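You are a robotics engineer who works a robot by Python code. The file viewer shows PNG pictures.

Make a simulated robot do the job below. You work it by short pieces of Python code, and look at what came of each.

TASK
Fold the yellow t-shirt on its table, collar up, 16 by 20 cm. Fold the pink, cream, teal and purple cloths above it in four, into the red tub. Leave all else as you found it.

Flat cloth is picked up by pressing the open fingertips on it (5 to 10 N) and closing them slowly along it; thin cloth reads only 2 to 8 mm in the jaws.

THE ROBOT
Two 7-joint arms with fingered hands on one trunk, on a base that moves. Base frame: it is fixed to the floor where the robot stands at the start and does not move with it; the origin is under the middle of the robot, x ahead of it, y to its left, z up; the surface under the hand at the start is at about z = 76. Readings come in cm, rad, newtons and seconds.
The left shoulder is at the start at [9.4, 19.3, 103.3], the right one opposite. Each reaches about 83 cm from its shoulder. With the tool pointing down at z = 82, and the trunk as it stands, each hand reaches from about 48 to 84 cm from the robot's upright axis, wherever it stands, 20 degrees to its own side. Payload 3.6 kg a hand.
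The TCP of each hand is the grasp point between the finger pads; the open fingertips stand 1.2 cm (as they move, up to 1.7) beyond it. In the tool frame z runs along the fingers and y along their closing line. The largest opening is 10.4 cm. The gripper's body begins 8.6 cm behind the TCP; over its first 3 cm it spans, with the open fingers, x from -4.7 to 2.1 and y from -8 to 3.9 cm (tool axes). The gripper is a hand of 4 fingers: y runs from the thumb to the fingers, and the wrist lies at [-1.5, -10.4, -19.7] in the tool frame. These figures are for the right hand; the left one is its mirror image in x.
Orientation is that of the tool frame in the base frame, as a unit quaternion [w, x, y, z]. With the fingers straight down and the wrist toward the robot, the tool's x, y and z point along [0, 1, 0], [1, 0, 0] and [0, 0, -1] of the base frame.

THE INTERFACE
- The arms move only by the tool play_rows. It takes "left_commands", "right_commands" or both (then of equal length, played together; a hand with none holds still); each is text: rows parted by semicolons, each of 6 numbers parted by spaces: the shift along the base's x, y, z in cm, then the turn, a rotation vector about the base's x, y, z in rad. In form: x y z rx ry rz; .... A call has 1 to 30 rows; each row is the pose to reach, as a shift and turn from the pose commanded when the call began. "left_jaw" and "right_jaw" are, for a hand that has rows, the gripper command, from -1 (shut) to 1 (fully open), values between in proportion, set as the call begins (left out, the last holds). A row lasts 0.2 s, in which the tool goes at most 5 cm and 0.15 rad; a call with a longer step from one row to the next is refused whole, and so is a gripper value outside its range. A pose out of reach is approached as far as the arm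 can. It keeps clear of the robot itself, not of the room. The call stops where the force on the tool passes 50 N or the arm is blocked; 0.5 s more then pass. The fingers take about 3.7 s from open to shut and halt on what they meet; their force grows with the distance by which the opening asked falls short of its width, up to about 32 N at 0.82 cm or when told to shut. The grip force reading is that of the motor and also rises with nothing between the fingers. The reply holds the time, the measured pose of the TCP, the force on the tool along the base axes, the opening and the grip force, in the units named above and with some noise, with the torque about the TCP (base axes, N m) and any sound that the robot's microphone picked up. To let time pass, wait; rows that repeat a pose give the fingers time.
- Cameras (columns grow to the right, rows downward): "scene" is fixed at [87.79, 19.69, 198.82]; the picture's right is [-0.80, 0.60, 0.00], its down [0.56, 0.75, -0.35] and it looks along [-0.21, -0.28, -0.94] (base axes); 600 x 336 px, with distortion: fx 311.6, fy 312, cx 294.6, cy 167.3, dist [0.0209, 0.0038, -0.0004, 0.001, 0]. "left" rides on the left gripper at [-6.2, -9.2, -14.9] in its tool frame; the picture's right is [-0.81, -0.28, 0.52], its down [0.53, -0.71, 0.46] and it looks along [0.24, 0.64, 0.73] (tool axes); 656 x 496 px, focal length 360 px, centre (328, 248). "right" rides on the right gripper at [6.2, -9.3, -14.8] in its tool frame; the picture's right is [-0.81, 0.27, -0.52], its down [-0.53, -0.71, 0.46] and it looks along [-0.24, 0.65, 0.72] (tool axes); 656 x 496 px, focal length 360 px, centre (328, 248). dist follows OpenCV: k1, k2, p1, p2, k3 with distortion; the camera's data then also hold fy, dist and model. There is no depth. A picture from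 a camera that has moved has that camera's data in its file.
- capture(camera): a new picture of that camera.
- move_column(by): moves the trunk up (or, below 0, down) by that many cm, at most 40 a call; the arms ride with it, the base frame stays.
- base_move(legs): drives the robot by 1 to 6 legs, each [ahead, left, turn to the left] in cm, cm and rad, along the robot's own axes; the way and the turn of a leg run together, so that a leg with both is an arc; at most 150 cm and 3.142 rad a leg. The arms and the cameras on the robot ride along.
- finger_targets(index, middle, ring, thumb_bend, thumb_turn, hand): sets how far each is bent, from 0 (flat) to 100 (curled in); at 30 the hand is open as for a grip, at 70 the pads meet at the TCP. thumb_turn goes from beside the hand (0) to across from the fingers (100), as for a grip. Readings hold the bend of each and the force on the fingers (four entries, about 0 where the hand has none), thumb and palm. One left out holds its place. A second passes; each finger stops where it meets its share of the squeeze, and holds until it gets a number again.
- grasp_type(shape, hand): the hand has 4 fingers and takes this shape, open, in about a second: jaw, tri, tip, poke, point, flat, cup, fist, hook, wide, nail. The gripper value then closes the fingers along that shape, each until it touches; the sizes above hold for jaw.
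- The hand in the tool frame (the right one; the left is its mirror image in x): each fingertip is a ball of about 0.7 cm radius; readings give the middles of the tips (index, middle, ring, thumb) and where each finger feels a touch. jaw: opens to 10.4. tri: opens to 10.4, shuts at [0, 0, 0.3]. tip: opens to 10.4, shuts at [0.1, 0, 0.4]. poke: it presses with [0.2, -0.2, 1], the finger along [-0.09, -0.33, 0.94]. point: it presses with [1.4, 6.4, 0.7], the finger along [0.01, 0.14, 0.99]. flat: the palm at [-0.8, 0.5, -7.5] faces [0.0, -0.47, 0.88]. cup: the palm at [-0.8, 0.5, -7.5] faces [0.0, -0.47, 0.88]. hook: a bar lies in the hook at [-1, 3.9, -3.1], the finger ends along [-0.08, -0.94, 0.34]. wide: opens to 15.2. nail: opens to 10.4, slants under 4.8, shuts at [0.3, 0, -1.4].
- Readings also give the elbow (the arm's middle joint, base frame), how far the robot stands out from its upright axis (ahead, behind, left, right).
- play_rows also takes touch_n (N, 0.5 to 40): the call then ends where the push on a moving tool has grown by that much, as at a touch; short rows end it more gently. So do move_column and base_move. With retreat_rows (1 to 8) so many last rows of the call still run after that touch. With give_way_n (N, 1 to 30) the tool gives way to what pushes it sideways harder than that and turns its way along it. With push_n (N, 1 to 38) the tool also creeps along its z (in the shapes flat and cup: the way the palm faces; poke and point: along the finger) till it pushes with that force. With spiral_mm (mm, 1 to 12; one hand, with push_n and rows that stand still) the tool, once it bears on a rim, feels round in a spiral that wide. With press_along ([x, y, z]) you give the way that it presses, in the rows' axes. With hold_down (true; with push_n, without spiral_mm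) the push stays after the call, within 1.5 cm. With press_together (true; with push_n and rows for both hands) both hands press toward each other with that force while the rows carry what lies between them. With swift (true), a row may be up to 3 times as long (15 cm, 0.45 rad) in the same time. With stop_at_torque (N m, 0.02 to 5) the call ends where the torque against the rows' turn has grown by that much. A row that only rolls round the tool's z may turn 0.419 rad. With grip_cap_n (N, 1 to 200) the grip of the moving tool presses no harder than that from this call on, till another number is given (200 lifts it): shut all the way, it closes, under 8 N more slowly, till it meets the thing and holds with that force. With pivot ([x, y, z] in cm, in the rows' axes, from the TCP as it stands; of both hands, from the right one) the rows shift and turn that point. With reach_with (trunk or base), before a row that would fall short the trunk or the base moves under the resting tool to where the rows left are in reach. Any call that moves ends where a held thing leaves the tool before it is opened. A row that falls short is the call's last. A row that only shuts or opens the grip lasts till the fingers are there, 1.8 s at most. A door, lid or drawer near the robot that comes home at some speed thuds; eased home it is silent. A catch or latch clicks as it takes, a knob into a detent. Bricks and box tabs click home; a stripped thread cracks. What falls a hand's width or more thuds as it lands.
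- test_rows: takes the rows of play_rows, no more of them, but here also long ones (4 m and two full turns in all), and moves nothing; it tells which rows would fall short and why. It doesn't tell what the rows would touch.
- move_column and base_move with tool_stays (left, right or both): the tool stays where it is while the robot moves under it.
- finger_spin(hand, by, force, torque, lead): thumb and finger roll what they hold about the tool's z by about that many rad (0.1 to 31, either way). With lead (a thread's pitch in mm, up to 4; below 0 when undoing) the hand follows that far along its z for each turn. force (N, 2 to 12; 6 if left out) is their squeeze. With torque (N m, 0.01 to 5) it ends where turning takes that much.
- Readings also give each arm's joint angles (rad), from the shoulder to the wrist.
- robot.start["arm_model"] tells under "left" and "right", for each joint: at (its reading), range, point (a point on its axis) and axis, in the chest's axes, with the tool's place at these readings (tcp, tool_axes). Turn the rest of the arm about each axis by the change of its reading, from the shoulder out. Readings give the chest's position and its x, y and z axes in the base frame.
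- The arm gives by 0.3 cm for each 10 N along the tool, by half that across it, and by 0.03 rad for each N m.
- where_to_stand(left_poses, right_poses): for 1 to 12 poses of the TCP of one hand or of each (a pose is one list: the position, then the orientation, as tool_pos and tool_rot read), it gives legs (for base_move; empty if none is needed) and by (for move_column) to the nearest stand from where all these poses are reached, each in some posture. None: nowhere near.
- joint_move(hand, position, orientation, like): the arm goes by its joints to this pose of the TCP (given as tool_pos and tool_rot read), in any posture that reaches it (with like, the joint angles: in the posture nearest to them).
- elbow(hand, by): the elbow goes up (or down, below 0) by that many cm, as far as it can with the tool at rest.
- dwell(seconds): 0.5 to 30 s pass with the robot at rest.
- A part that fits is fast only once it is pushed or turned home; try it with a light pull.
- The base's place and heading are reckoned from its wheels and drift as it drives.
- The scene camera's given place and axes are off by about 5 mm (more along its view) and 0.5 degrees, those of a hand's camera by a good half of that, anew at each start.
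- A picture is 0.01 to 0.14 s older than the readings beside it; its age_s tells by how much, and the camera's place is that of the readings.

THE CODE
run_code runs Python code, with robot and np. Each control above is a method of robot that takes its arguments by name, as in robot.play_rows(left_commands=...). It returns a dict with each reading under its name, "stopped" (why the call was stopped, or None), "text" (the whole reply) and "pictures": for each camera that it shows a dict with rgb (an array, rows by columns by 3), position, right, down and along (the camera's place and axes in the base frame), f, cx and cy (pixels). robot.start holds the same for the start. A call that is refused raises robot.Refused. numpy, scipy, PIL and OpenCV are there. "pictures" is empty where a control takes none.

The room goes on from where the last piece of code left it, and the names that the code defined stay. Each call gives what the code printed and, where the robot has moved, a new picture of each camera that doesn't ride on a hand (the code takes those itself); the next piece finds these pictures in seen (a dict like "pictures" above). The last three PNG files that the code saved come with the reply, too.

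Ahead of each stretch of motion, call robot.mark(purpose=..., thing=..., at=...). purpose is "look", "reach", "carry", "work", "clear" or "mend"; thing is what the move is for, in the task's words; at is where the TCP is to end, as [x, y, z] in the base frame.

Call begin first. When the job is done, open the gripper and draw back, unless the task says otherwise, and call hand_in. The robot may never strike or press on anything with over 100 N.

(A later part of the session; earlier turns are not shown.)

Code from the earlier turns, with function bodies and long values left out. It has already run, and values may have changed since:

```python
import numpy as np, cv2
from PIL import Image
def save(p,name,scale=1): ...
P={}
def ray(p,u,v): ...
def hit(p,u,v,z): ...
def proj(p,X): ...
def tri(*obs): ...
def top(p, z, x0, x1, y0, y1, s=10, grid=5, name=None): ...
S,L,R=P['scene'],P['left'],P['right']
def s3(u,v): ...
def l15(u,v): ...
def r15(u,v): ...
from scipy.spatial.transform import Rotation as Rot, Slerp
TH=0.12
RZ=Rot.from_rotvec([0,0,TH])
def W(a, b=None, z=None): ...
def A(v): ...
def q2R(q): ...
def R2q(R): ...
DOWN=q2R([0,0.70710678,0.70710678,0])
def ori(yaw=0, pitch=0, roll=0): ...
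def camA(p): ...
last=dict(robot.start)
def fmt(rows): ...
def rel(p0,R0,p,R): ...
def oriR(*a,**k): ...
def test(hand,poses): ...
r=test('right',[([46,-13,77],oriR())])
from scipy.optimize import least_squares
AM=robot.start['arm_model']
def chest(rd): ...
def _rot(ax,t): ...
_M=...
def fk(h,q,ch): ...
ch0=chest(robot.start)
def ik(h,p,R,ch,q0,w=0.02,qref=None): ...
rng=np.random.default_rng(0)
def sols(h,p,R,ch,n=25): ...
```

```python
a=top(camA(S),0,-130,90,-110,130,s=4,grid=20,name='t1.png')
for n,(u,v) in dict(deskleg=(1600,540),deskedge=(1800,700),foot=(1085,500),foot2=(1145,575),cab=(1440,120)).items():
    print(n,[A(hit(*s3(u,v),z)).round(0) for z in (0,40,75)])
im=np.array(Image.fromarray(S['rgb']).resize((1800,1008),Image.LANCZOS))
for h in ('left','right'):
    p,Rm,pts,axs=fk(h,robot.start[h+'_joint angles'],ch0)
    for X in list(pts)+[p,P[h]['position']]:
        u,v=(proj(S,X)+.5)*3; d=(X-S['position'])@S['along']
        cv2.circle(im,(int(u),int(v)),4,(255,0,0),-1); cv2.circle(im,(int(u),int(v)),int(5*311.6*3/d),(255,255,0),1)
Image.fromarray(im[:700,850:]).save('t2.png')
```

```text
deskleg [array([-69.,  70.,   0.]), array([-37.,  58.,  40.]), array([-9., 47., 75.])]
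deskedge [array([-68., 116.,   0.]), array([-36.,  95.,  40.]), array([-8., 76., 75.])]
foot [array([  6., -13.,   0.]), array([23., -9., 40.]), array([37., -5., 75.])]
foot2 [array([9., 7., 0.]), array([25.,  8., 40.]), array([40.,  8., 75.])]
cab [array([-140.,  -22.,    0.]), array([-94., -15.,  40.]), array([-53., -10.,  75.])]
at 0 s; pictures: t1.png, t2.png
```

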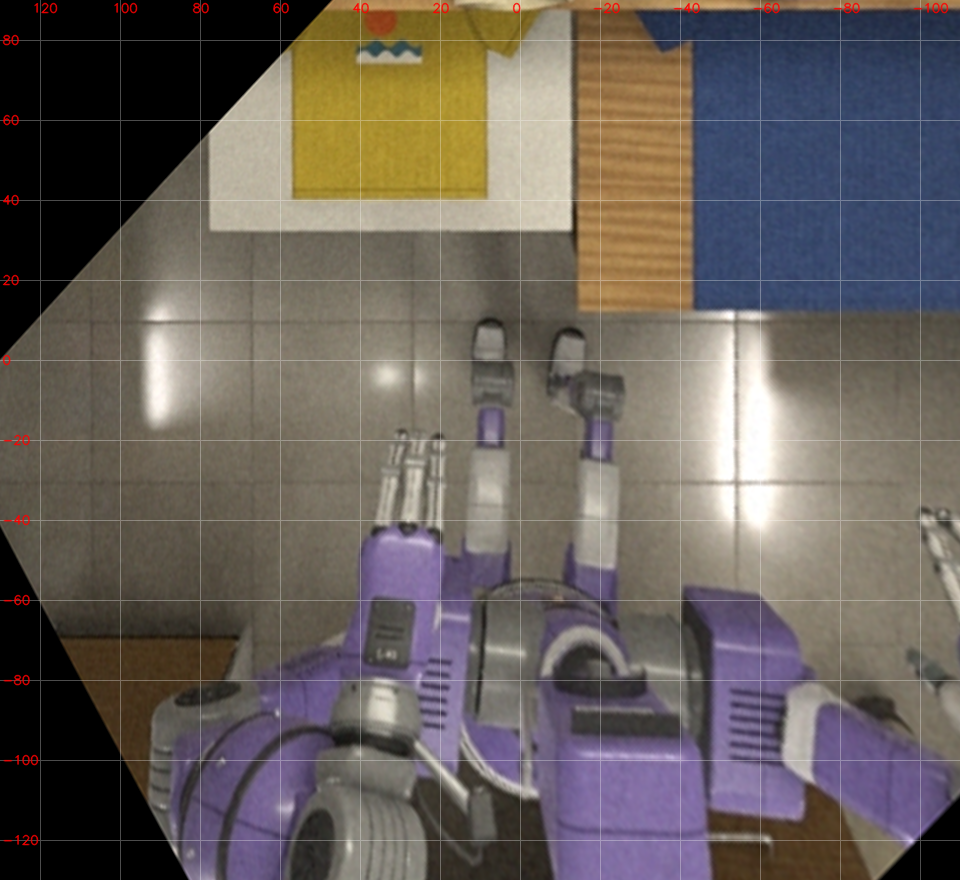

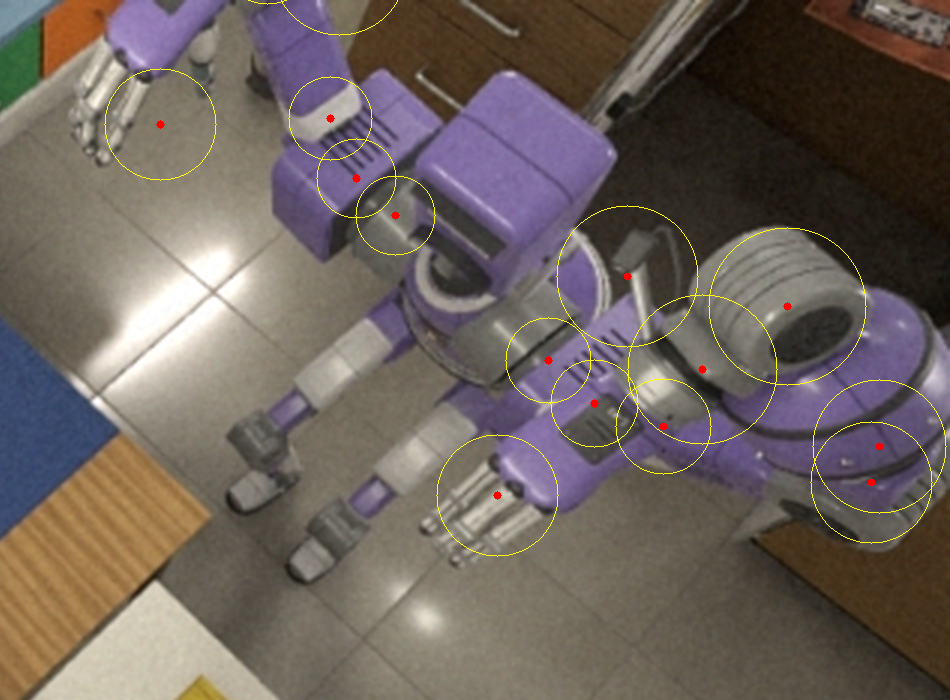

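```python
import os,pickle
last=dict(robot.start)
def upd(r):
    for k,v in r.items():
        if k not in('pictures',): last[k]=v
    return r
def pos(h): return A(last[h+'_tool_pos'])
def rot(h): return q2R(last[h+'_tool_rot'])
def basepose():
    x,y,t=last['robot x, y, heading']; p=A([x,y,0]); return np.array([p[0],p[1],t-TH])
def st(r=None):
    if r is not None and r.get('stopped'): print('STOPPED:',r['stopped'])
    print('t',last['t'],'base',basepose().round(2),'trunk',last.get('trunk travel left (down, up)'))
    for h in ('left','right'):
        print(' ',h,pos(h).round(2),'F',A(last[h+'_wrist_force']).round(1),'w',last[h+'_width'],'g',last[h+'_grip_force'],'ff',last[h+'_finger forces'],'q',np.round(last[h+'_joint angles'],2),'el',A(last[h+'_elbow']).round(0))
def drive(a,b,hd=0,**k):
    c=basepose(); d=np.array([a-c[0],b-c[1]]); dt=hd-c[2]; m=c[2]+dt/2
    s=np.sinc(dt/2/np.pi)
    leg=[float((np.cos(m)*d[0]+np.sin(m)*d[1])/s),float((-np.sin(m)*d[0]+np.cos(m)*d[1])/s),float(dt)]
    return upd(robot.base_move(legs=[leg],**k))
def mark(p,t,at): robot.mark(purpose=p,thing=t,at=[round(float(x),1) for x in W(at)])
def jmove(h,p,R,like):
    return upd(robot.joint_move(hand=h,position=[float(x) for x in W(p)],orientation=R2q(R),like=[float(x) for x in like]))
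CAP=[]
def cap(c):
    p=camA(robot.capture(camera=c)['pictures'][c]); CAP.append((c,last['t'],p)); return p
mark('reach','yellow t-shirt hem',[62,36.2,92])
r=drive(2,23.7,0); print(r['text'])
st(r)
ch=chest(last)
for h,s in (('left',1),('right',-1)):
    q,e1,e2=ik(h,W(62,23.7+12.5*s,92),ori(),ch,[1.8,0.6,-1.1,1.7,0.7,-1.4,0.9],w=0.01); print(h,q.round(2),e1,e2,A(fk(h,q,ch)[2][3]).round(0))
L1=cap('left');R1=cap('right');S1=cap('scene')
save(L1,'left.png',1.5);save(R1,'right.png',1.5)
```

```text
t: 3.0
left_tool_pos: [38.37, 48.68, 128.07]
left_tool_rot: [0.0, 0.663, 0.748, 0.0]
left_wrist_force: [0.2, 0.1, -0.1]
left_torque: [-0.01, 0.02, 0.0]
left_width: 10.37
left_grip_force: 0.0
left_shape: jaw
left_bend: [30.0, 30.0, 30.0, 30.0, 97.0]
left_finger forces: [0.0, 0.0, 0.1, 0.1, 0.0, 0.0]
left_fingertips: [[-0.6, 5.83, 0.28], [1.06, 5.9, 0.38], [2.83, 5.98, -0.02], [0.04, -5.8, 0.17]]
left_joint angles: [0.347, 2.447, 1.281, 1.389, 2.023, -1.791, 0.672]
left_elbow: [11.9, 62.3, 127.7]
right_tool_pos: [44.61, 6.88, 132.62]
right_tool_rot: [0.0, 0.663, 0.748, 0.0]
right_wrist_force: [0.2, -0.1, 0.1]
right_torque: [0.01, 0.03, 0.02]
right_width: 10.37
right_grip_force: 0.0
right_shape: jaw
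right_bend: [30.0, 30.0, 30.0, 30.0, 97.0]
right_finger forces: [0.0, 0.1, 0.1, 0.0, 0.0, 0.0]
right_fingertips: [[0.66, 5.78, 0.31], [-1.13, 5.85, 0.43], [-2.9, 5.94, 0.04], [-0.02, -5.88, 0.26]]
right_joint angles: [0.297, 2.559, 1.349, 1.077, -1.187, 1.897, -2.637]
right_elbow: [22.1, -8.1, 129.1]
trunk travel left (down, up): [-26.0, 27.6]
robot x, y, heading: [-1.24, 23.53, 0.117]
stands out: [51.0, 29.0, 44.0, 41.0]
chest position: [6.79, 24.36, 104.44]
chest axes: [[0.8008, 0.0968, -0.5911], [-0.1203, 0.9927, -0.0003], [0.5868, 0.0714, 0.8066]]
t 3.0 base [ 1.59 23.51 -0.  ] trunk [-26.0, 27.6]
  left [ 43.92  43.74 128.07] F [ 0.2  0.1 -0.1] w 10.37 g 0.0 ff [0.0, 0.0, 0.1, 0.1, 0.0, 0.0] q [ 0.35  2.45  1.28  1.39  2.02 -1.79  0.67] el [ 19.  60. 128.]
  right [ 45.11   1.49 132.62] F [ 0.2 -0.1  0.1] w 10.37 g 0.0 ff [0.0, 0.1, 0.1, 0.0, 0.0, 0.0] q [ 0.3   2.56  1.35  1.08 -1.19  1.9  -2.64] el [ 21. -11. 129.]
left [ 1.98  0.64 -0.99  1.82  0.92 -1.69  0.93] 0.00016465176788913675 2.461325568163228e-05 [37. 59. 99.]
right [ 1.98  0.63 -0.99  1.82  0.91 -1.7   0.94] 0.0001648133808177122 2.5902370489628794e-05 [ 38. -12.  99.]
at 3 s; pictures: scene, left.png, right.png
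```

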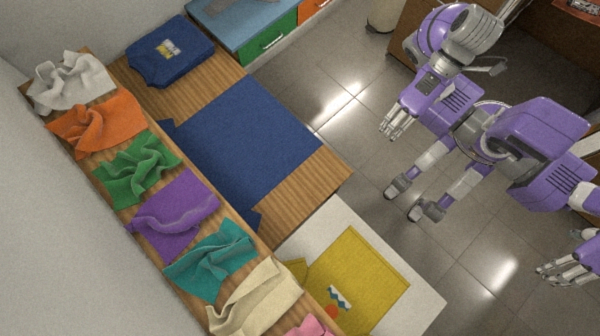

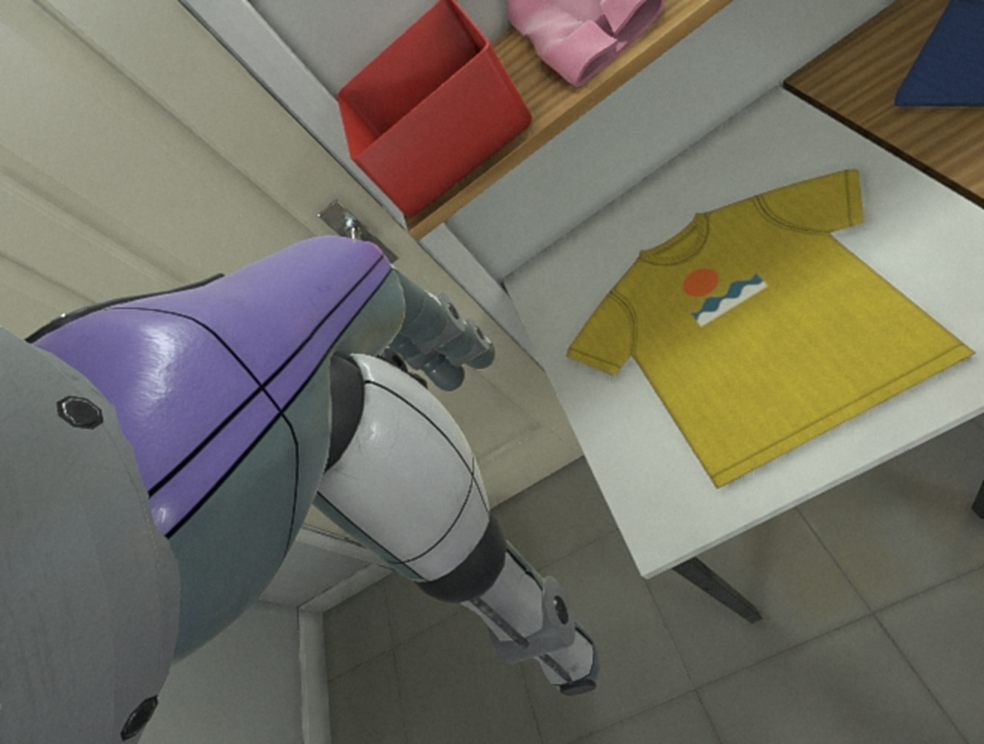

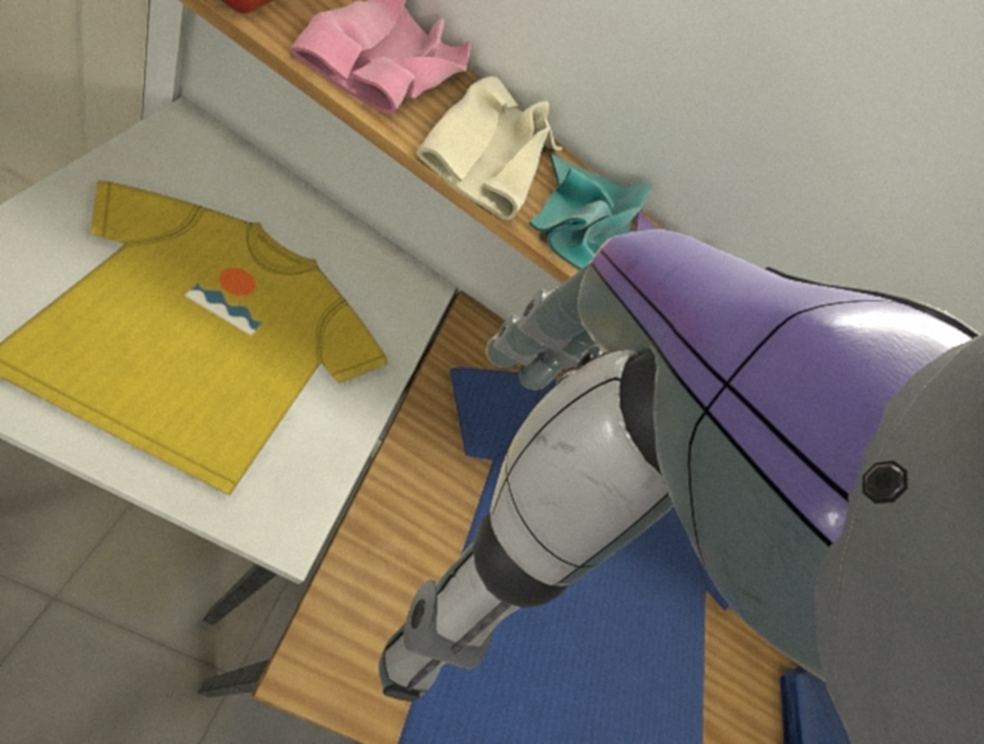

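```python
S0,L0,R0_=camA(S),camA(L),camA(R)
def o(p,u,v,s=1.5): return (p,(u+.5)/s-.5,(v+.5)/s-.5)
print('sleeveL up',tri(o(L1,566,356),o(R1,98,181)))
print('sleeveL low',tri(o(L1,614,376),o(R1,91,235)))
print('sleeveR up',tri(o(L1,858,169),o(R1,387,363),o(L0,635,305),o(R0_,190,233)))
print('sleeveR low',tri(o(L1,863,222),o(R1,338,382),o(L0,637,357),o(R0_,128,249)))
print('hemR',tri(o(L1,975,353),o(R1,231,494),o(L0,710,490)))
print('neckR',tri(o(L1,698,212),o(R1,316,259),o(L0,522,340),o(R0_,98,123)))
print('tub far right top',tri(o(L1,451,-4),o(L0,232,200)))
for n,(u,v) in dict(nl_top=(351,157),nr_top=(488,43),fl_top=(337,94),fr_top=(451,-4)).items():
    print(n,[hit(*o(L1,u,v),z).round(1) for z in (120,122,124)])
for n,(u,v) in dict(nl_bot=(409,218),nr_bot=(531,122),shelfend=(411,229)).items(): print(n,hit(*o(L1,u,v),110.5).round(1))
a=top(L1,75.9,48,115,-8,58,s=11,grid=5); b=top(R1,75.9,48,115,-8,58,s=11,grid=5)
Image.fromarray(np.hstack([a,b])).save('t1.png')
Image.fromarray(L1['rgb'][:200,200:480]).resize((1120,800),Image.LANCZOS).save('t2.png')
Image.fromarray(R1['rgb'][:200,170:460]).resize((1160,800),Image.LANCZOS).save('t3.png')
```

```text
sleeveL up (array([87.1, 47.4, 77.9]), [0.21, 0.21])
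sleeveL low (array([79.6, 42.6, 77.2]), [0.13, 0.13])
sleeveR up (array([87.3,  1. , 77.4]), [0.06, 0.27, 0.3, 0.06])
sleeveR low (array([80.1,  5.7, 76.8]), [0.15, 0.31, 0.32, 0.33])
hemR (array([58.5,  9.5, 77. ]), [0.04, 0.25, 0.22])
neckR (array([96.9, 18.9, 77.7]), [0.28, 0.61, 1.25, 0.48])
tub far right top (array([106.5,  33.6, 120.1]), [0.02, 0.02])
nl_top [array([ 90.6,  51.2, 120. ]), array([ 85.7,  50. , 122. ]), array([ 80.8,  48.8, 124. ])]
nr_top [array([ 90.3,  33.8, 120. ]), array([ 85.5,  34.1, 122. ]), array([ 80.6,  34.4, 124. ])]
fl_top [array([107.5,  51.1, 120. ]), array([101.1,  49.9, 122. ]), array([ 94.7,  48.7, 124. ])]
fr_top [array([106.7,  33.6, 120. ]), array([100.4,  33.9, 122. ]), array([ 94.1,  34.3, 124. ])]
nl_bot [ 90.5  51.2 110.5]
nr_bot [ 90.7  34.  110.5]
shelfend [ 88.4  51.4 110.5]
at 3 s; pictures: t1.png, t2.png, t3.png
```

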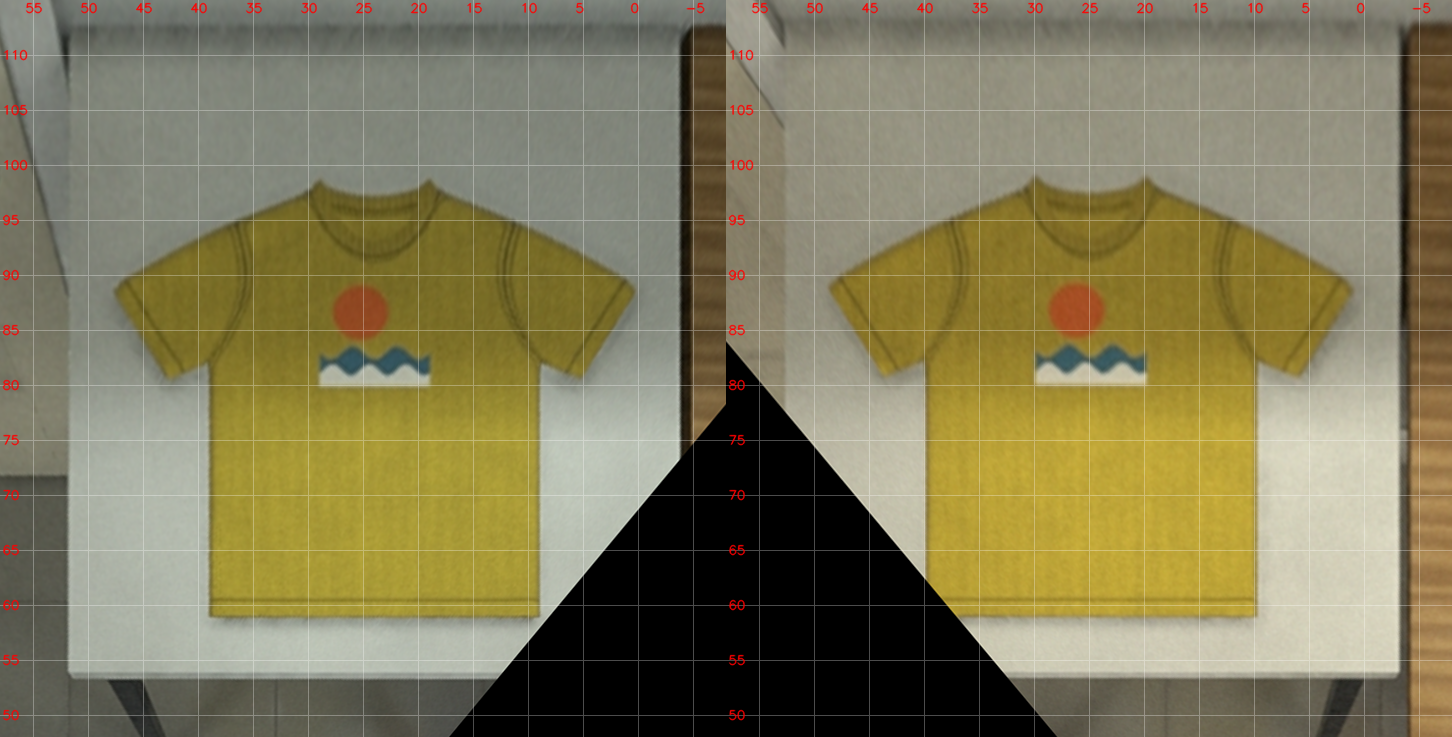

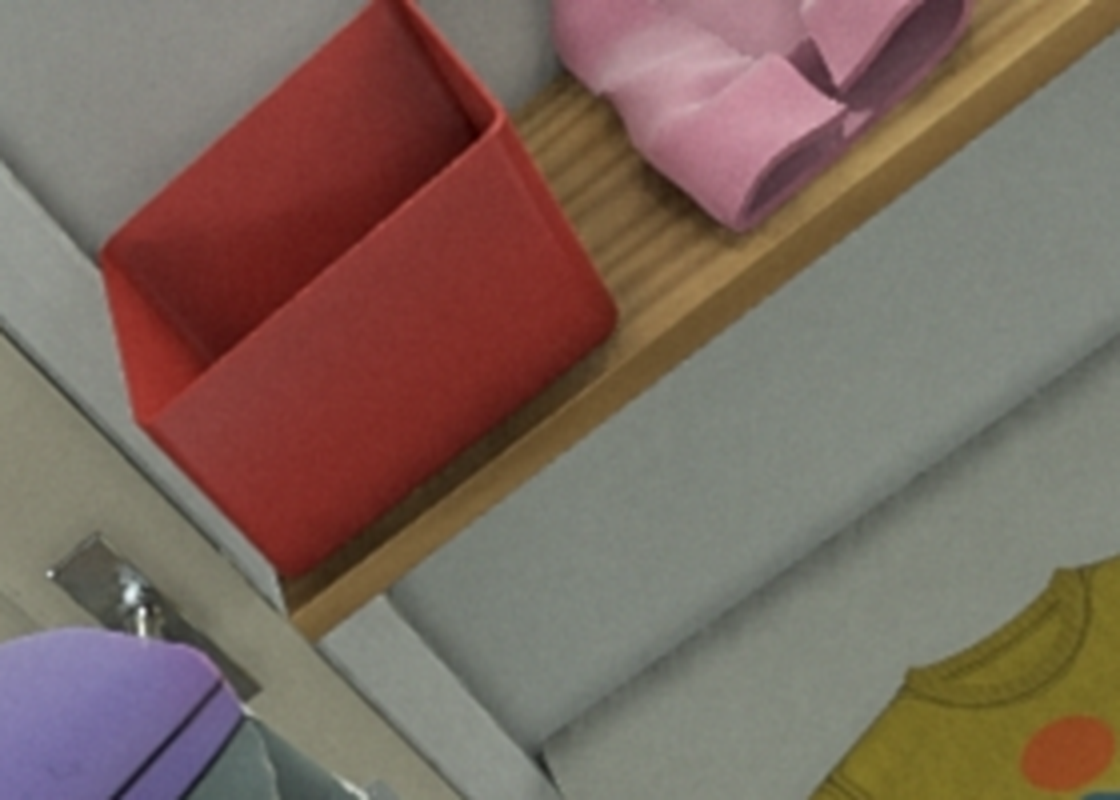

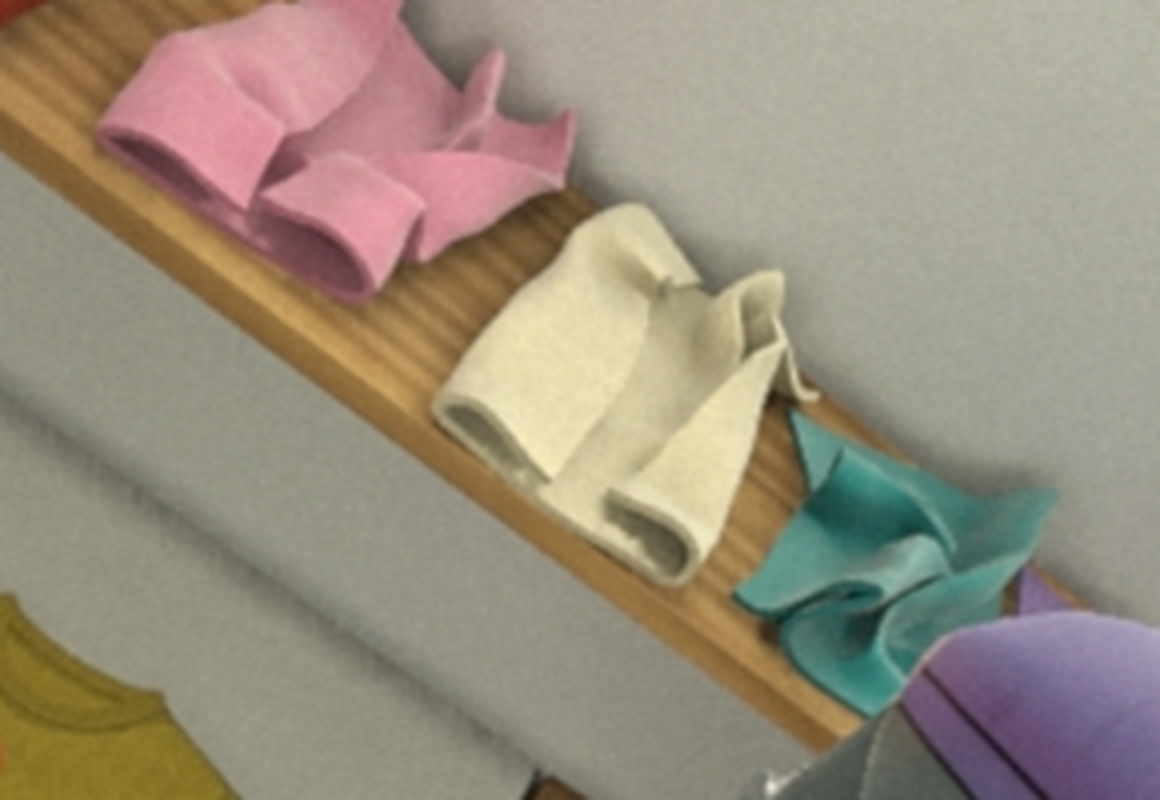

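```python
QN=[1.85,0.62,-1.0,1.8,0.8,-1.6,0.9]
mark('reach','yellow t-shirt hem, left corner',[62.5,37,88])
r=jmove('left',[62.5,37,88],ori(),QN); st(r)
mark('reach','yellow t-shirt hem, right corner',[62.5,11.4,88])
r=jmove('right',[62.5,11.4,88],ori(),QN); st(r)
L2=cap('left');R2=cap('right')
save(L2,'left.png',1.5);save(R2,'right.png',1.5)
a=top(L2,75.9,48,105,-8,58,s=11,grid=5); b=top(R2,75.9,48,105,-8,58,s=11,grid=5)
Image.fromarray(np.hstack([a,b])).save('t1.png')
```

```text
t 6.8 base [ 1.58 23.53 -0.  ] trunk [-26.0, 27.6]
  left [62.54 36.99 88.  ] F [-0.2  0.2  0.2] w 10.37 g 0.1 ff [0.0, 0.0, 0.0, 0.0, 0.0, 0.1] q [ 1.83  0.64 -0.92  1.83  0.82 -1.66  0.88] el [36. 59. 95.]
  right [ 45.12   1.47 132.61] F [ 0.1 -0.   0. ] w 10.37 g 0.1 ff [0.1, 0.0, 0.1, 0.1, 0.1, 0.1] q [ 0.3   2.56  1.35  1.08 -1.19  1.9  -2.64] el [ 21. -11. 129.]
t 11.5 base [ 1.58 23.53 -0.  ] trunk [-26.0, 27.6]
  left [62.52 37.   88.01] F [ 0.1 -0.1  0.2] w 10.37 g 0.1 ff [0.0, 0.1, 0.0, 0.1, 0.0, 0.0] q [ 1.84  0.65 -0.93  1.83  0.83 -1.65  0.89] el [36. 60. 96.]
  right [62.5 11.4 88. ] F [ 0.3 -0.   0.2] w 10.38 g 0.1 ff [0.0, 0.0, 0.0, 0.0, 0.0, 0.0] q [ 1.85  0.61 -0.95  1.82  0.8  -1.67  0.92] el [ 37. -12.  95.]
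at 12 s; pictures: scene, left.png, right.png, t1.png
```

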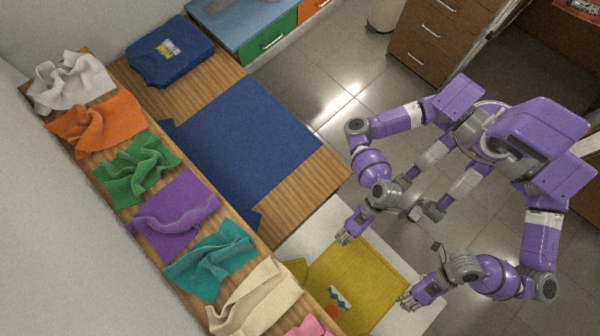

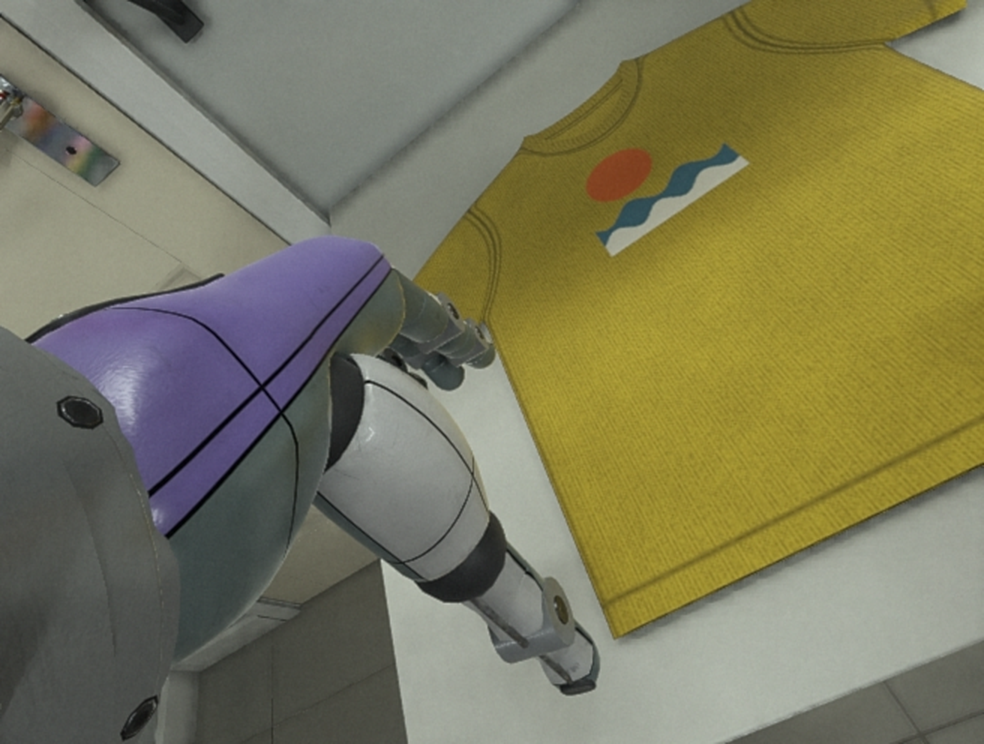

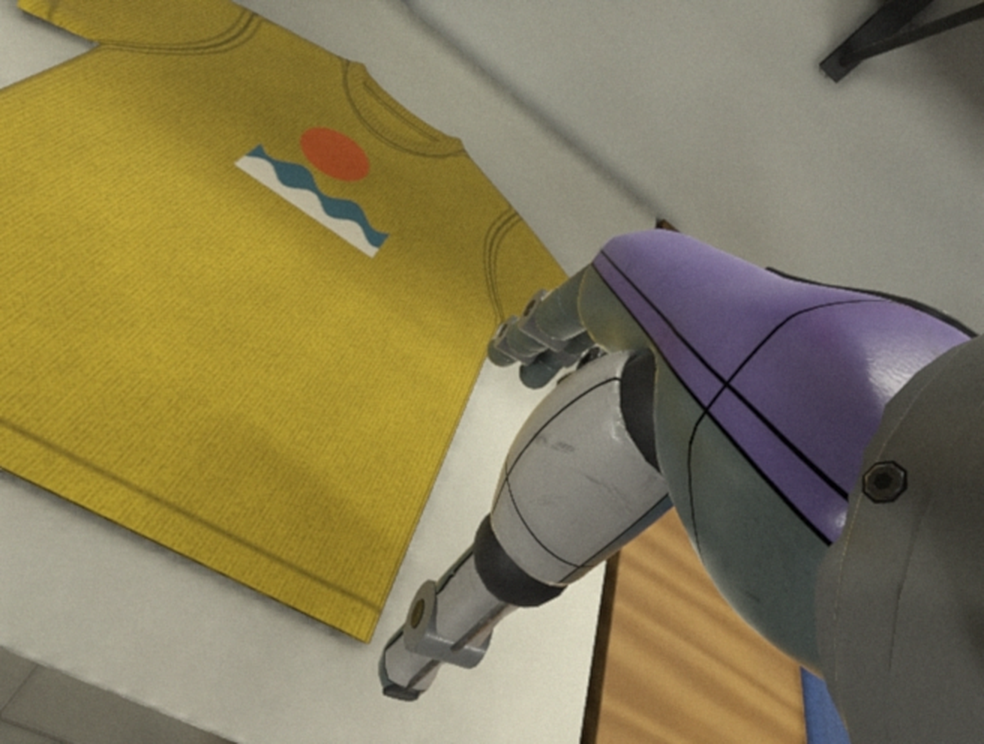

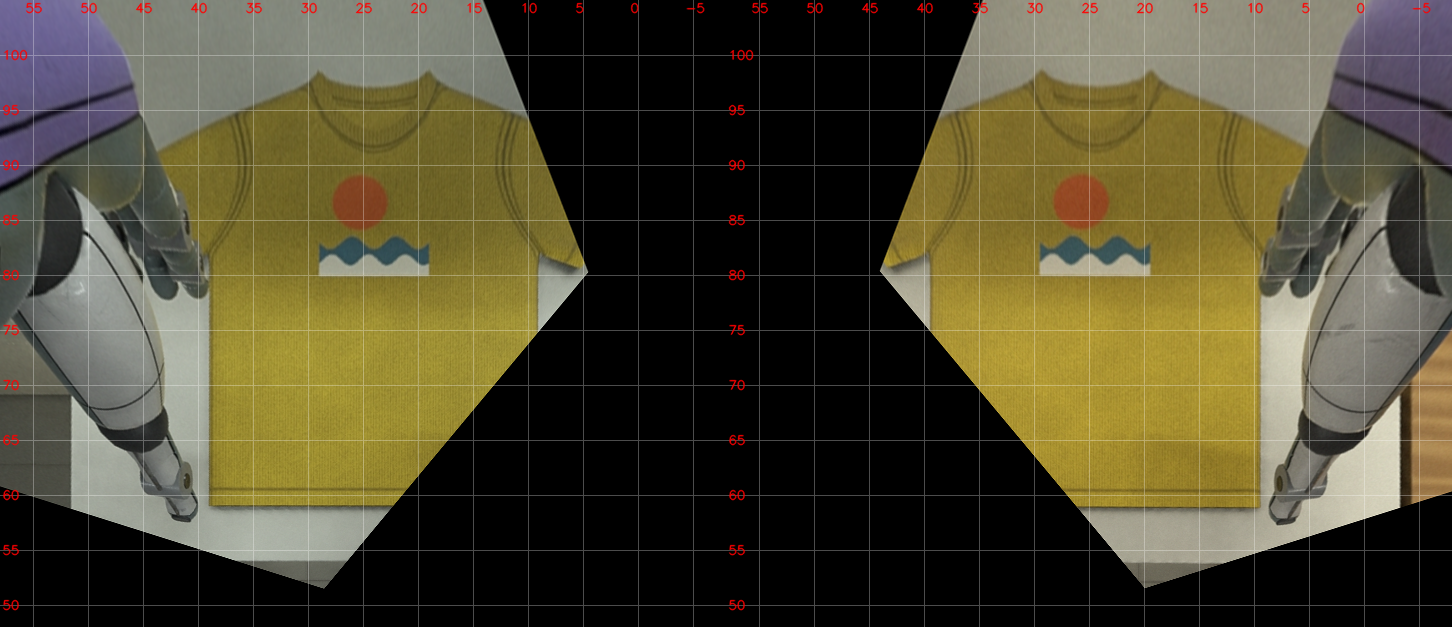

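```python
def hita(p,u,v,a):
    o_,d=ray(p,u,v); return o_+d*(a-o_[0])/d[0]
print('bracket L',hita(*o(L2,195,38),112.5).round(1),'bracket R',hita(*o(R2,830,75),112.5).round(1))
from scipy.interpolate import PchipInterpolator, CubicSpline
def J(w): return float(np.clip(w/5.2-1,-1,1))
def build(tracks,v=3.0,wr=0.11,nmin=1,ease=True):
    """tracks: {hand:[(p,R),...]} incl. start; same count. returns {hand:[(p,R)...]} rows"""
    hs=list(tracks); n=len(tracks[hs[0]])
    seg=[]
    for i in range(1,n):
        d=1e-3
        for h in hs:
            (p0,r0),(p1,r1)=tracks[h][i-1],tracks[h][i]
            d=max(d,np.linalg.norm(np.array(p1,float)-p0)/v,(r1*r0.inv()).magnitude()/wr)
        seg.append(d)
    T=np.r_[0,np.cumsum(seg)]
    N=max(nmin,int(np.ceil(T[-1]+(2 if ease and T[-1]>2 else 0))))
    while True:
        w=np.ones(N)
        if ease and N>=5: w[0]=w[-1]=0.4; w[1]=w[-2]=0.8
        ts=np.cumsum(w)/w.sum()*T[-1]; ts[-1]=T[-1]
        out={}; ok=True
        for h in hs:
            Pp=PchipInterpolator(T,np.array([np.array(p,float) for p,_ in tracks[h]]))(ts)
            Rr=Slerp(T,Rot.concatenate([r for _,r in tracks[h]]))(np.minimum(ts,T[-1]))
            out[h]=[(Pp[i],Rr[i]) for i in range(N)]
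            pp,rr=tracks[h][0]
            for p,r in out[h]:
                if np.linalg.norm(p-pp)>4.8 or (r*rr.inv()).magnitude()>0.145: ok=False
                pp,rr=p,r
        if ok: return out
        N+=1
CMD={}
def sync(*hs):
    for h in (hs or ('left','right')): CMD[h]=(pos(h),rot(h))
def _tr(L,R):
    tr={}
    for h,wp in (('left',L),('right',R)):
        if wp is None: continue
        t=[CMD[h]]
        for w in wp:
            if isinstance(w,tuple): t.append((np.array(w[0],float),w[1]))
            else: t.append((np.array(w,float),t[-1][1]))
        tr[h]=t
    return tr
def rowtxt(h,rows):
    p0,R0=CMD[h]; return fmt([list(W(p-p0))+list((r*R0.inv()).as_rotvec()) for p,r in rows])
def go(L=None,R=None,lw=None,rw=None,v=3.0,wr=0.11,nmin=1,hold=0,ease=True,show=True,**k):
    rows=build(_tr(L,R),v,wr,nmin,ease)
    for h in rows: rows[h]+= [rows[h][-1]]*hold
    N=len(next(iter(rows.values()))); nch=int(np.ceil(N/30)); per=int(np.ceil(N/nch))
    for c in range(nch):
        kw=dict(k)
        for h in rows: kw[h+'_commands']=rowtxt(h,rows[h][c*per:(c+1)*per])
        if c==0:
            if lw is not None: kw['left_jaw']=J(lw)
            if rw is not None: kw['right_jaw']=J(rw)
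        r=upd(robot.play_rows(**kw))
        bad=False
        for h in rows:
            CMD[h]=rows[h][min((c+1)*per,N)-1]
            e=np.linalg.norm(CMD[h][0]-pos(h)); ea=(CMD[h][1]*rot(h).inv()).magnitude()
            if 'push_n' in k or r.get('stopped'): sync(h)
            elif e>0.6 or ea>0.04: print('!! off target',h,round(e,2),round(ea,3)); bad=True
        if r.get('stopped') or bad: print(r['text'][:600]); break
    if show: st(r)
    return r
def chk(L=None,R=None):
    tr=_tr(L,R); r=robot.test_rows(**{h+'_commands':rowtxt(h,tr[h][1:]) for h in tr}); 
    print('\n'.join(l for l in r['text'].split('\n') if 'fingertips' not in l)); return r
def tips(h): return pos(h)+A(rot(h).apply(np.array(last[h+'_fingertips'])))
sync()
mark('reach','yellow t-shirt hem corners',[63.3,36.8,77.3])
r=go(L=[[63.3,36.8,78.6]],R=[[63.3,11.6,78.6]],lw=5,rw=5,v=1.3)
print(last['left_fingertips'],last['right_fingertips'])
r=go(L=[pos('left')],R=[pos('right')],hold=4,push_n=7); print(r['text'])
print(tips('left').round(2),tips('right').round(2))
```

```text
bracket L [112.5  48.1  95.1] bracket R [112.5  -4.8  95.6]
t 14.0 base [ 1.58 23.53 -0.  ] trunk [-26.0, 27.6]
  left [63.31 36.8  78.56] F [ 0.  -0.6  0.4] w 4.99 g 0.0 ff [0.0, 0.1, 0.0, 0.1, 0.1, 0.0] q [ 1.66  0.65 -0.99  1.79  0.67 -1.47  0.9 ] el [35. 59. 91.]
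  right [63.29 11.6  78.62] F [0.1 0.1 0. ] w 4.98 g 0.1 ff [0.0, 0.0, 0.1, 0.0, 0.0, 0.0] q [ 1.67  0.61 -1.01  1.78  0.65 -1.49  0.93] el [ 35. -12.  91.]
[[-0.61, 3.19, 0.36], [1.15, 3.16, 0.28], [2.74, 3.36, -0.06], [-0.02, -3.31, 0.33]] [[0.6, 3.15, 0.37], [-1.13, 3.18, 0.46], [-2.74, 3.29, 0.03], [0.01, -3.29, 0.28]]
t 15.3 base [ 1.58 23.53 -0.  ] trunk [-26.0, 27.6]
  left [63.29 36.84 77.3 ] F [0.1 0.5 2.8] w 5.0 g 0.0 ff [0.1, 0.0, 0.0, 0.0, 0.0, 0.0] q [ 1.63  0.65 -1.    1.78  0.65 -1.44  0.91] el [34. 60. 90.]
  right [63.29 11.61 77.33] F [-0.  -0.4  4.2] w 5.0 g 0.2 ff [0.1, 0.0, 0.0, 0.1, 0.0, 0.0] q [ 1.64  0.61 -1.02  1.78  0.62 -1.46  0.94] el [ 35. -12.  90.]
t: 15.3
left_tool_pos: [58.42, 44.15, 77.3]
left_tool_rot: [0.001, 0.663, 0.748, -0.001]
left_wrist_force: [0.0, 0.5, 2.8]
left_mean force: [0.07, 0.11, 0.45]
left_torque: [0.01, -0.03, 0.01]
left_width: 5.0
left_grip_force: 0.0
left_shape: jaw
left_bend: [51.0, 51.0, 50.0, 50.0, 100.0]
left_finger forces: [0.1, 0.0, 0.0, 0.0, 0.0, 0.0]
left_fingertips: [[-0.61, 3.19, 0.36], [1.15, 3.16, 0.28], [2.74, 3.36, -0.06], [-0.02, -3.31, 0.33]]
left_joint angles: [1.634, 0.649, -0.998, 1.78, 0.651, -1.443, 0.908]
left_elbow: [26.9, 63.2, 90.4]
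right_tool_pos: [61.45, 19.1, 77.33]
right_tool_rot: [0.002, 0.664, 0.748, 0.002]
right_wrist_force: [0.0, -0.4, 4.2]
right_mean force: [0.14, -0.08, 0.45]
right_torque: [0.01, 0.13, 0.02]
right_width: 5.0
right_grip_force: 0.2
right_shape: jaw
right_bend: [51.0, 51.0, 50.0, 50.0, 100.0]
right_finger forces: [0.1, 0.0, 0.0, 0.1, 0.0, 0.0]
right_fingertips: [[0.6, 3.15, 0.37], [-1.07, 3.21, 0.31], [-2.74, 3.29, 0.03], [0.01, -3.29, 0.28]]
right_joint angles: [1.644, 0.609, -1.016, 1.777, 0.625, -1.464, 0.935]
right_elbow: [36.2, -7.4, 90.2]
left joints allow a turn about the tool's z of: [2.269, -2.269]
right joints allow a turn about the tool's z of: [2.269, -2.269]
trunk travel left (down, up): [-26.0, 27.6]
robot x, y, heading: [-1.25, 23.55, 0.117]
stands out: [68.0, 29.0, 44.0, 43.0]
chest position: [6.74, 24.34, 104.45]
chest axes: [[0.8011, 0.097, -0.5907], [-0.1203, 0.9927, 0.0], [0.5864, 0.0711, 0.8069]]
[[66.48 36.23 76.94]
 [66.44 37.99 77.02]
 [66.64 39.58 77.35]
 [59.98 36.82 76.97]] [[66.45 12.2  76.98]
 [66.51 10.53 77.04]
 [66.58  8.86 77.32]
 [60.01 11.62 77.03]]
at 15 s; pictures: scene
```

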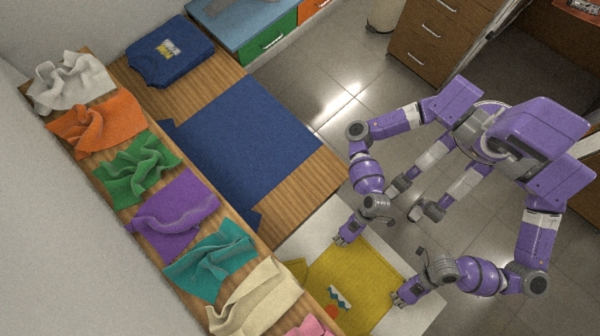

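```python
r=go(L=[pos('left')],R=[pos('right')],hold=2,push_n=7)
r=go(L=[pos('left')],R=[pos('right')],lw=0,rw=0,hold=3,push_n=7)
print(last['left_fingertips'],last['right_fingertips'])
L3=cap('left');R3=cap('right')
save(L3,'left.png',1.5);save(R3,'right.png',1.5)
```

```text
t 16.0 base [ 1.58 23.53 -0.  ] trunk [-26.0, 27.6]
  left [63.29 36.83 77.33] F [0.  0.3 7. ] w 4.95 g 0.0 ff [0.0, 0.0, 0.0, 0.0, 0.1, 0.0] q [ 1.63  0.65 -1.    1.78  0.65 -1.44  0.91] el [34. 60. 90.]
  right [63.32 11.61 77.37] F [ 0.2 -0.1  6.9] w 4.95 g 0.1 ff [0.0, 0.1, 0.0, 0.0, 0.1, 0.0] q [ 1.64  0.61 -1.02  1.77  0.63 -1.46  0.93] el [ 35. -12.  90.]
t 19.4 base [ 1.58 23.53 -0.  ] trunk [-26.0, 27.6]
  left [63.29 36.8  77.34] F [0.5 0.7 5.9] w 0.0 g 32.0 ff [0.1, 0.1, 0.1, 0.0, 0.0, 0.1] q [ 1.63  0.65 -1.    1.78  0.65 -1.44  0.91] el [34. 60. 90.]
  right [63.3  11.65 77.41] F [-0.9 -0.7  7.9] w 0.0 g 31.6 ff [0.0, 0.0, 0.0, 0.1, 0.0, 0.0] q [ 1.64  0.61 -1.02  1.78  0.62 -1.46  0.93] el [ 35. -12.  90.]
[[-0.61, 0.47, 0.54], [1.05, 0.23, 0.39], [2.66, 0.05, 0.03], [-0.09, -0.81, 0.33]] [[0.59, 0.37, 0.54], [-1.14, 0.28, 0.46], [-2.72, 0.06, 0.14], [-0.05, -0.92, 0.4]]
at 19 s; pictures: scene, left.png, right.png
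```

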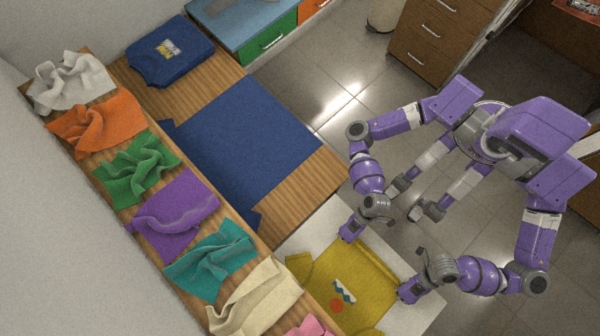

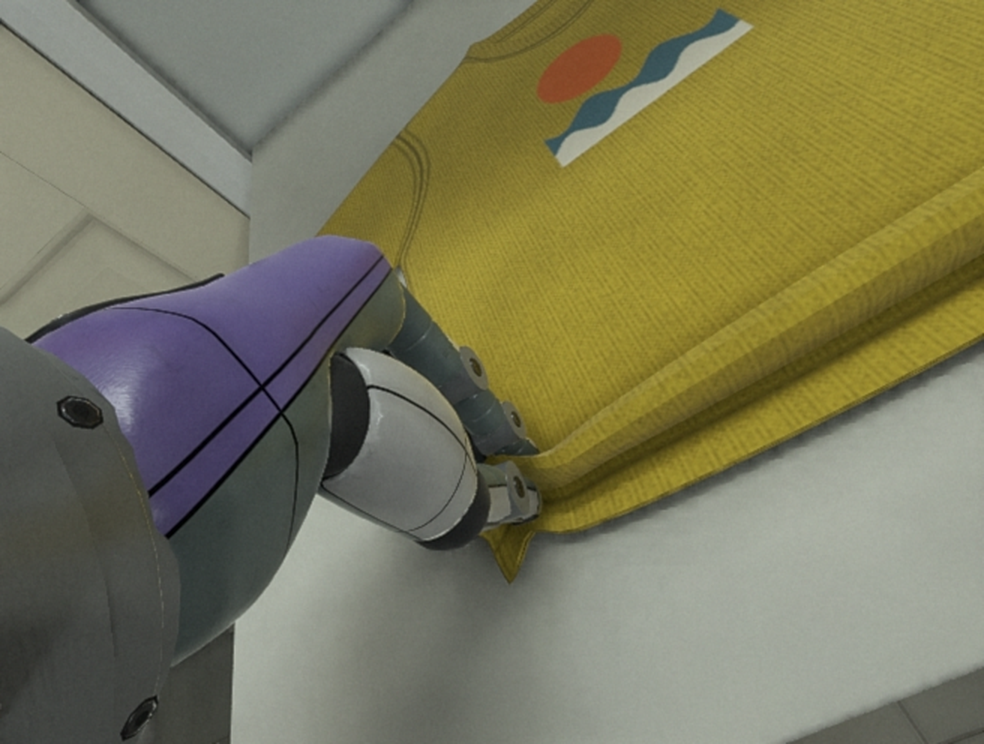

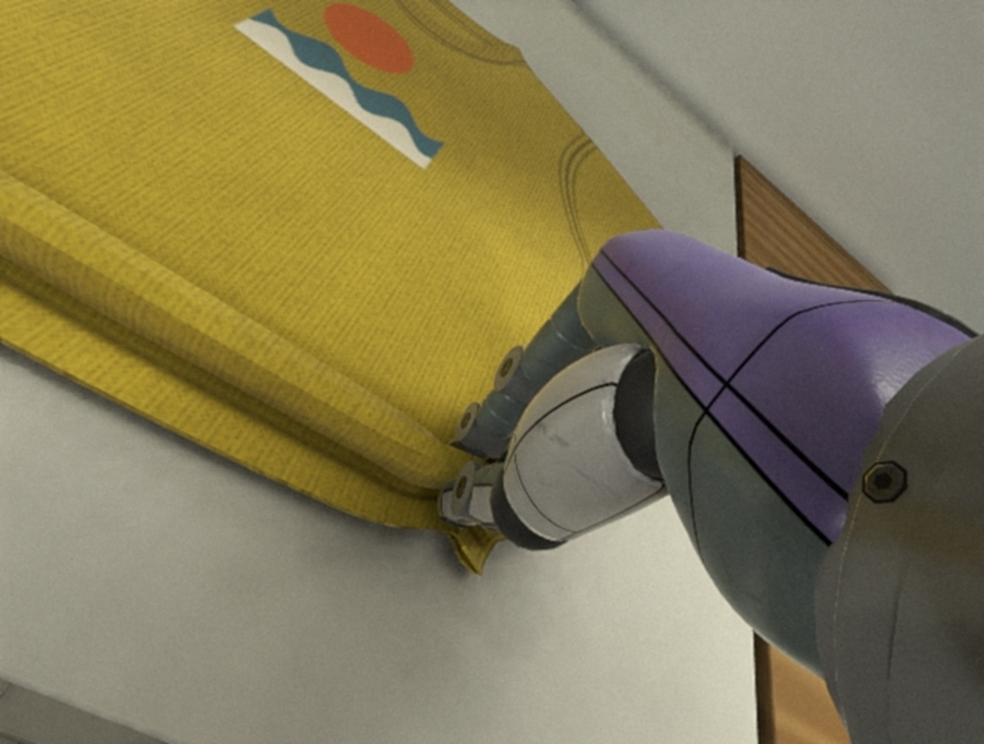

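```python
sync()
c0=24.2; hw=12.7
Lw=[([62.5,c0+hw,84],ori()),([57.5,c0+hw+0.5,100],ori(0,12)),([49.5,c0+hw+2,115],ori(0,28))]
Rw=[([62.5,c0-hw,84],ori()),([57.5,c0-hw+0.5,100],ori(0,12)),([49.5,c0-hw+2,115],ori(0,28))]
r=chk(Lw,Rw)
if 'every row' in r['text']:
    mark('work','yellow t-shirt: lift to turn it face down',[49.5,c0+hw+2,115])
    r=go(Lw,Rw,v=2.2)
    L3=cap('left');R3=cap('right');S3=cap('scene')
    save(L3,'left.png',1.5);save(R3,'right.png',1.5)
    Image.fromarray(S3['rgb'][120:336,260:560]).resize((1200,864),Image.LANCZOS).save('t1.png')
```

```text
every row is in reach
t 24.1 base [ 1.58 23.53 -0.  ] trunk [-26.0, 27.6]
  left [ 49.46  38.97 114.51] F [-0.  -1.  -0.1] w 0.0 g 31.9 ff [0.1, 0.0, 0.0, 0.0, 0.0, 0.1] q [ 2.57  0.89 -0.97  2.25  1.19 -1.83  1.17] el [ 31.  65. 112.]
  right [ 49.43  13.5  114.59] F [ 0.2  1.  -0.4] w 0.0 g 32.1 ff [0.1, 0.1, 0.0, 0.0, 0.0, 0.0] q [ 2.65  0.71 -1.08  2.22  1.17 -1.87  1.32] el [ 34. -14. 115.]
at 25 s; pictures: scene, left.png, right.png, t1.png
```

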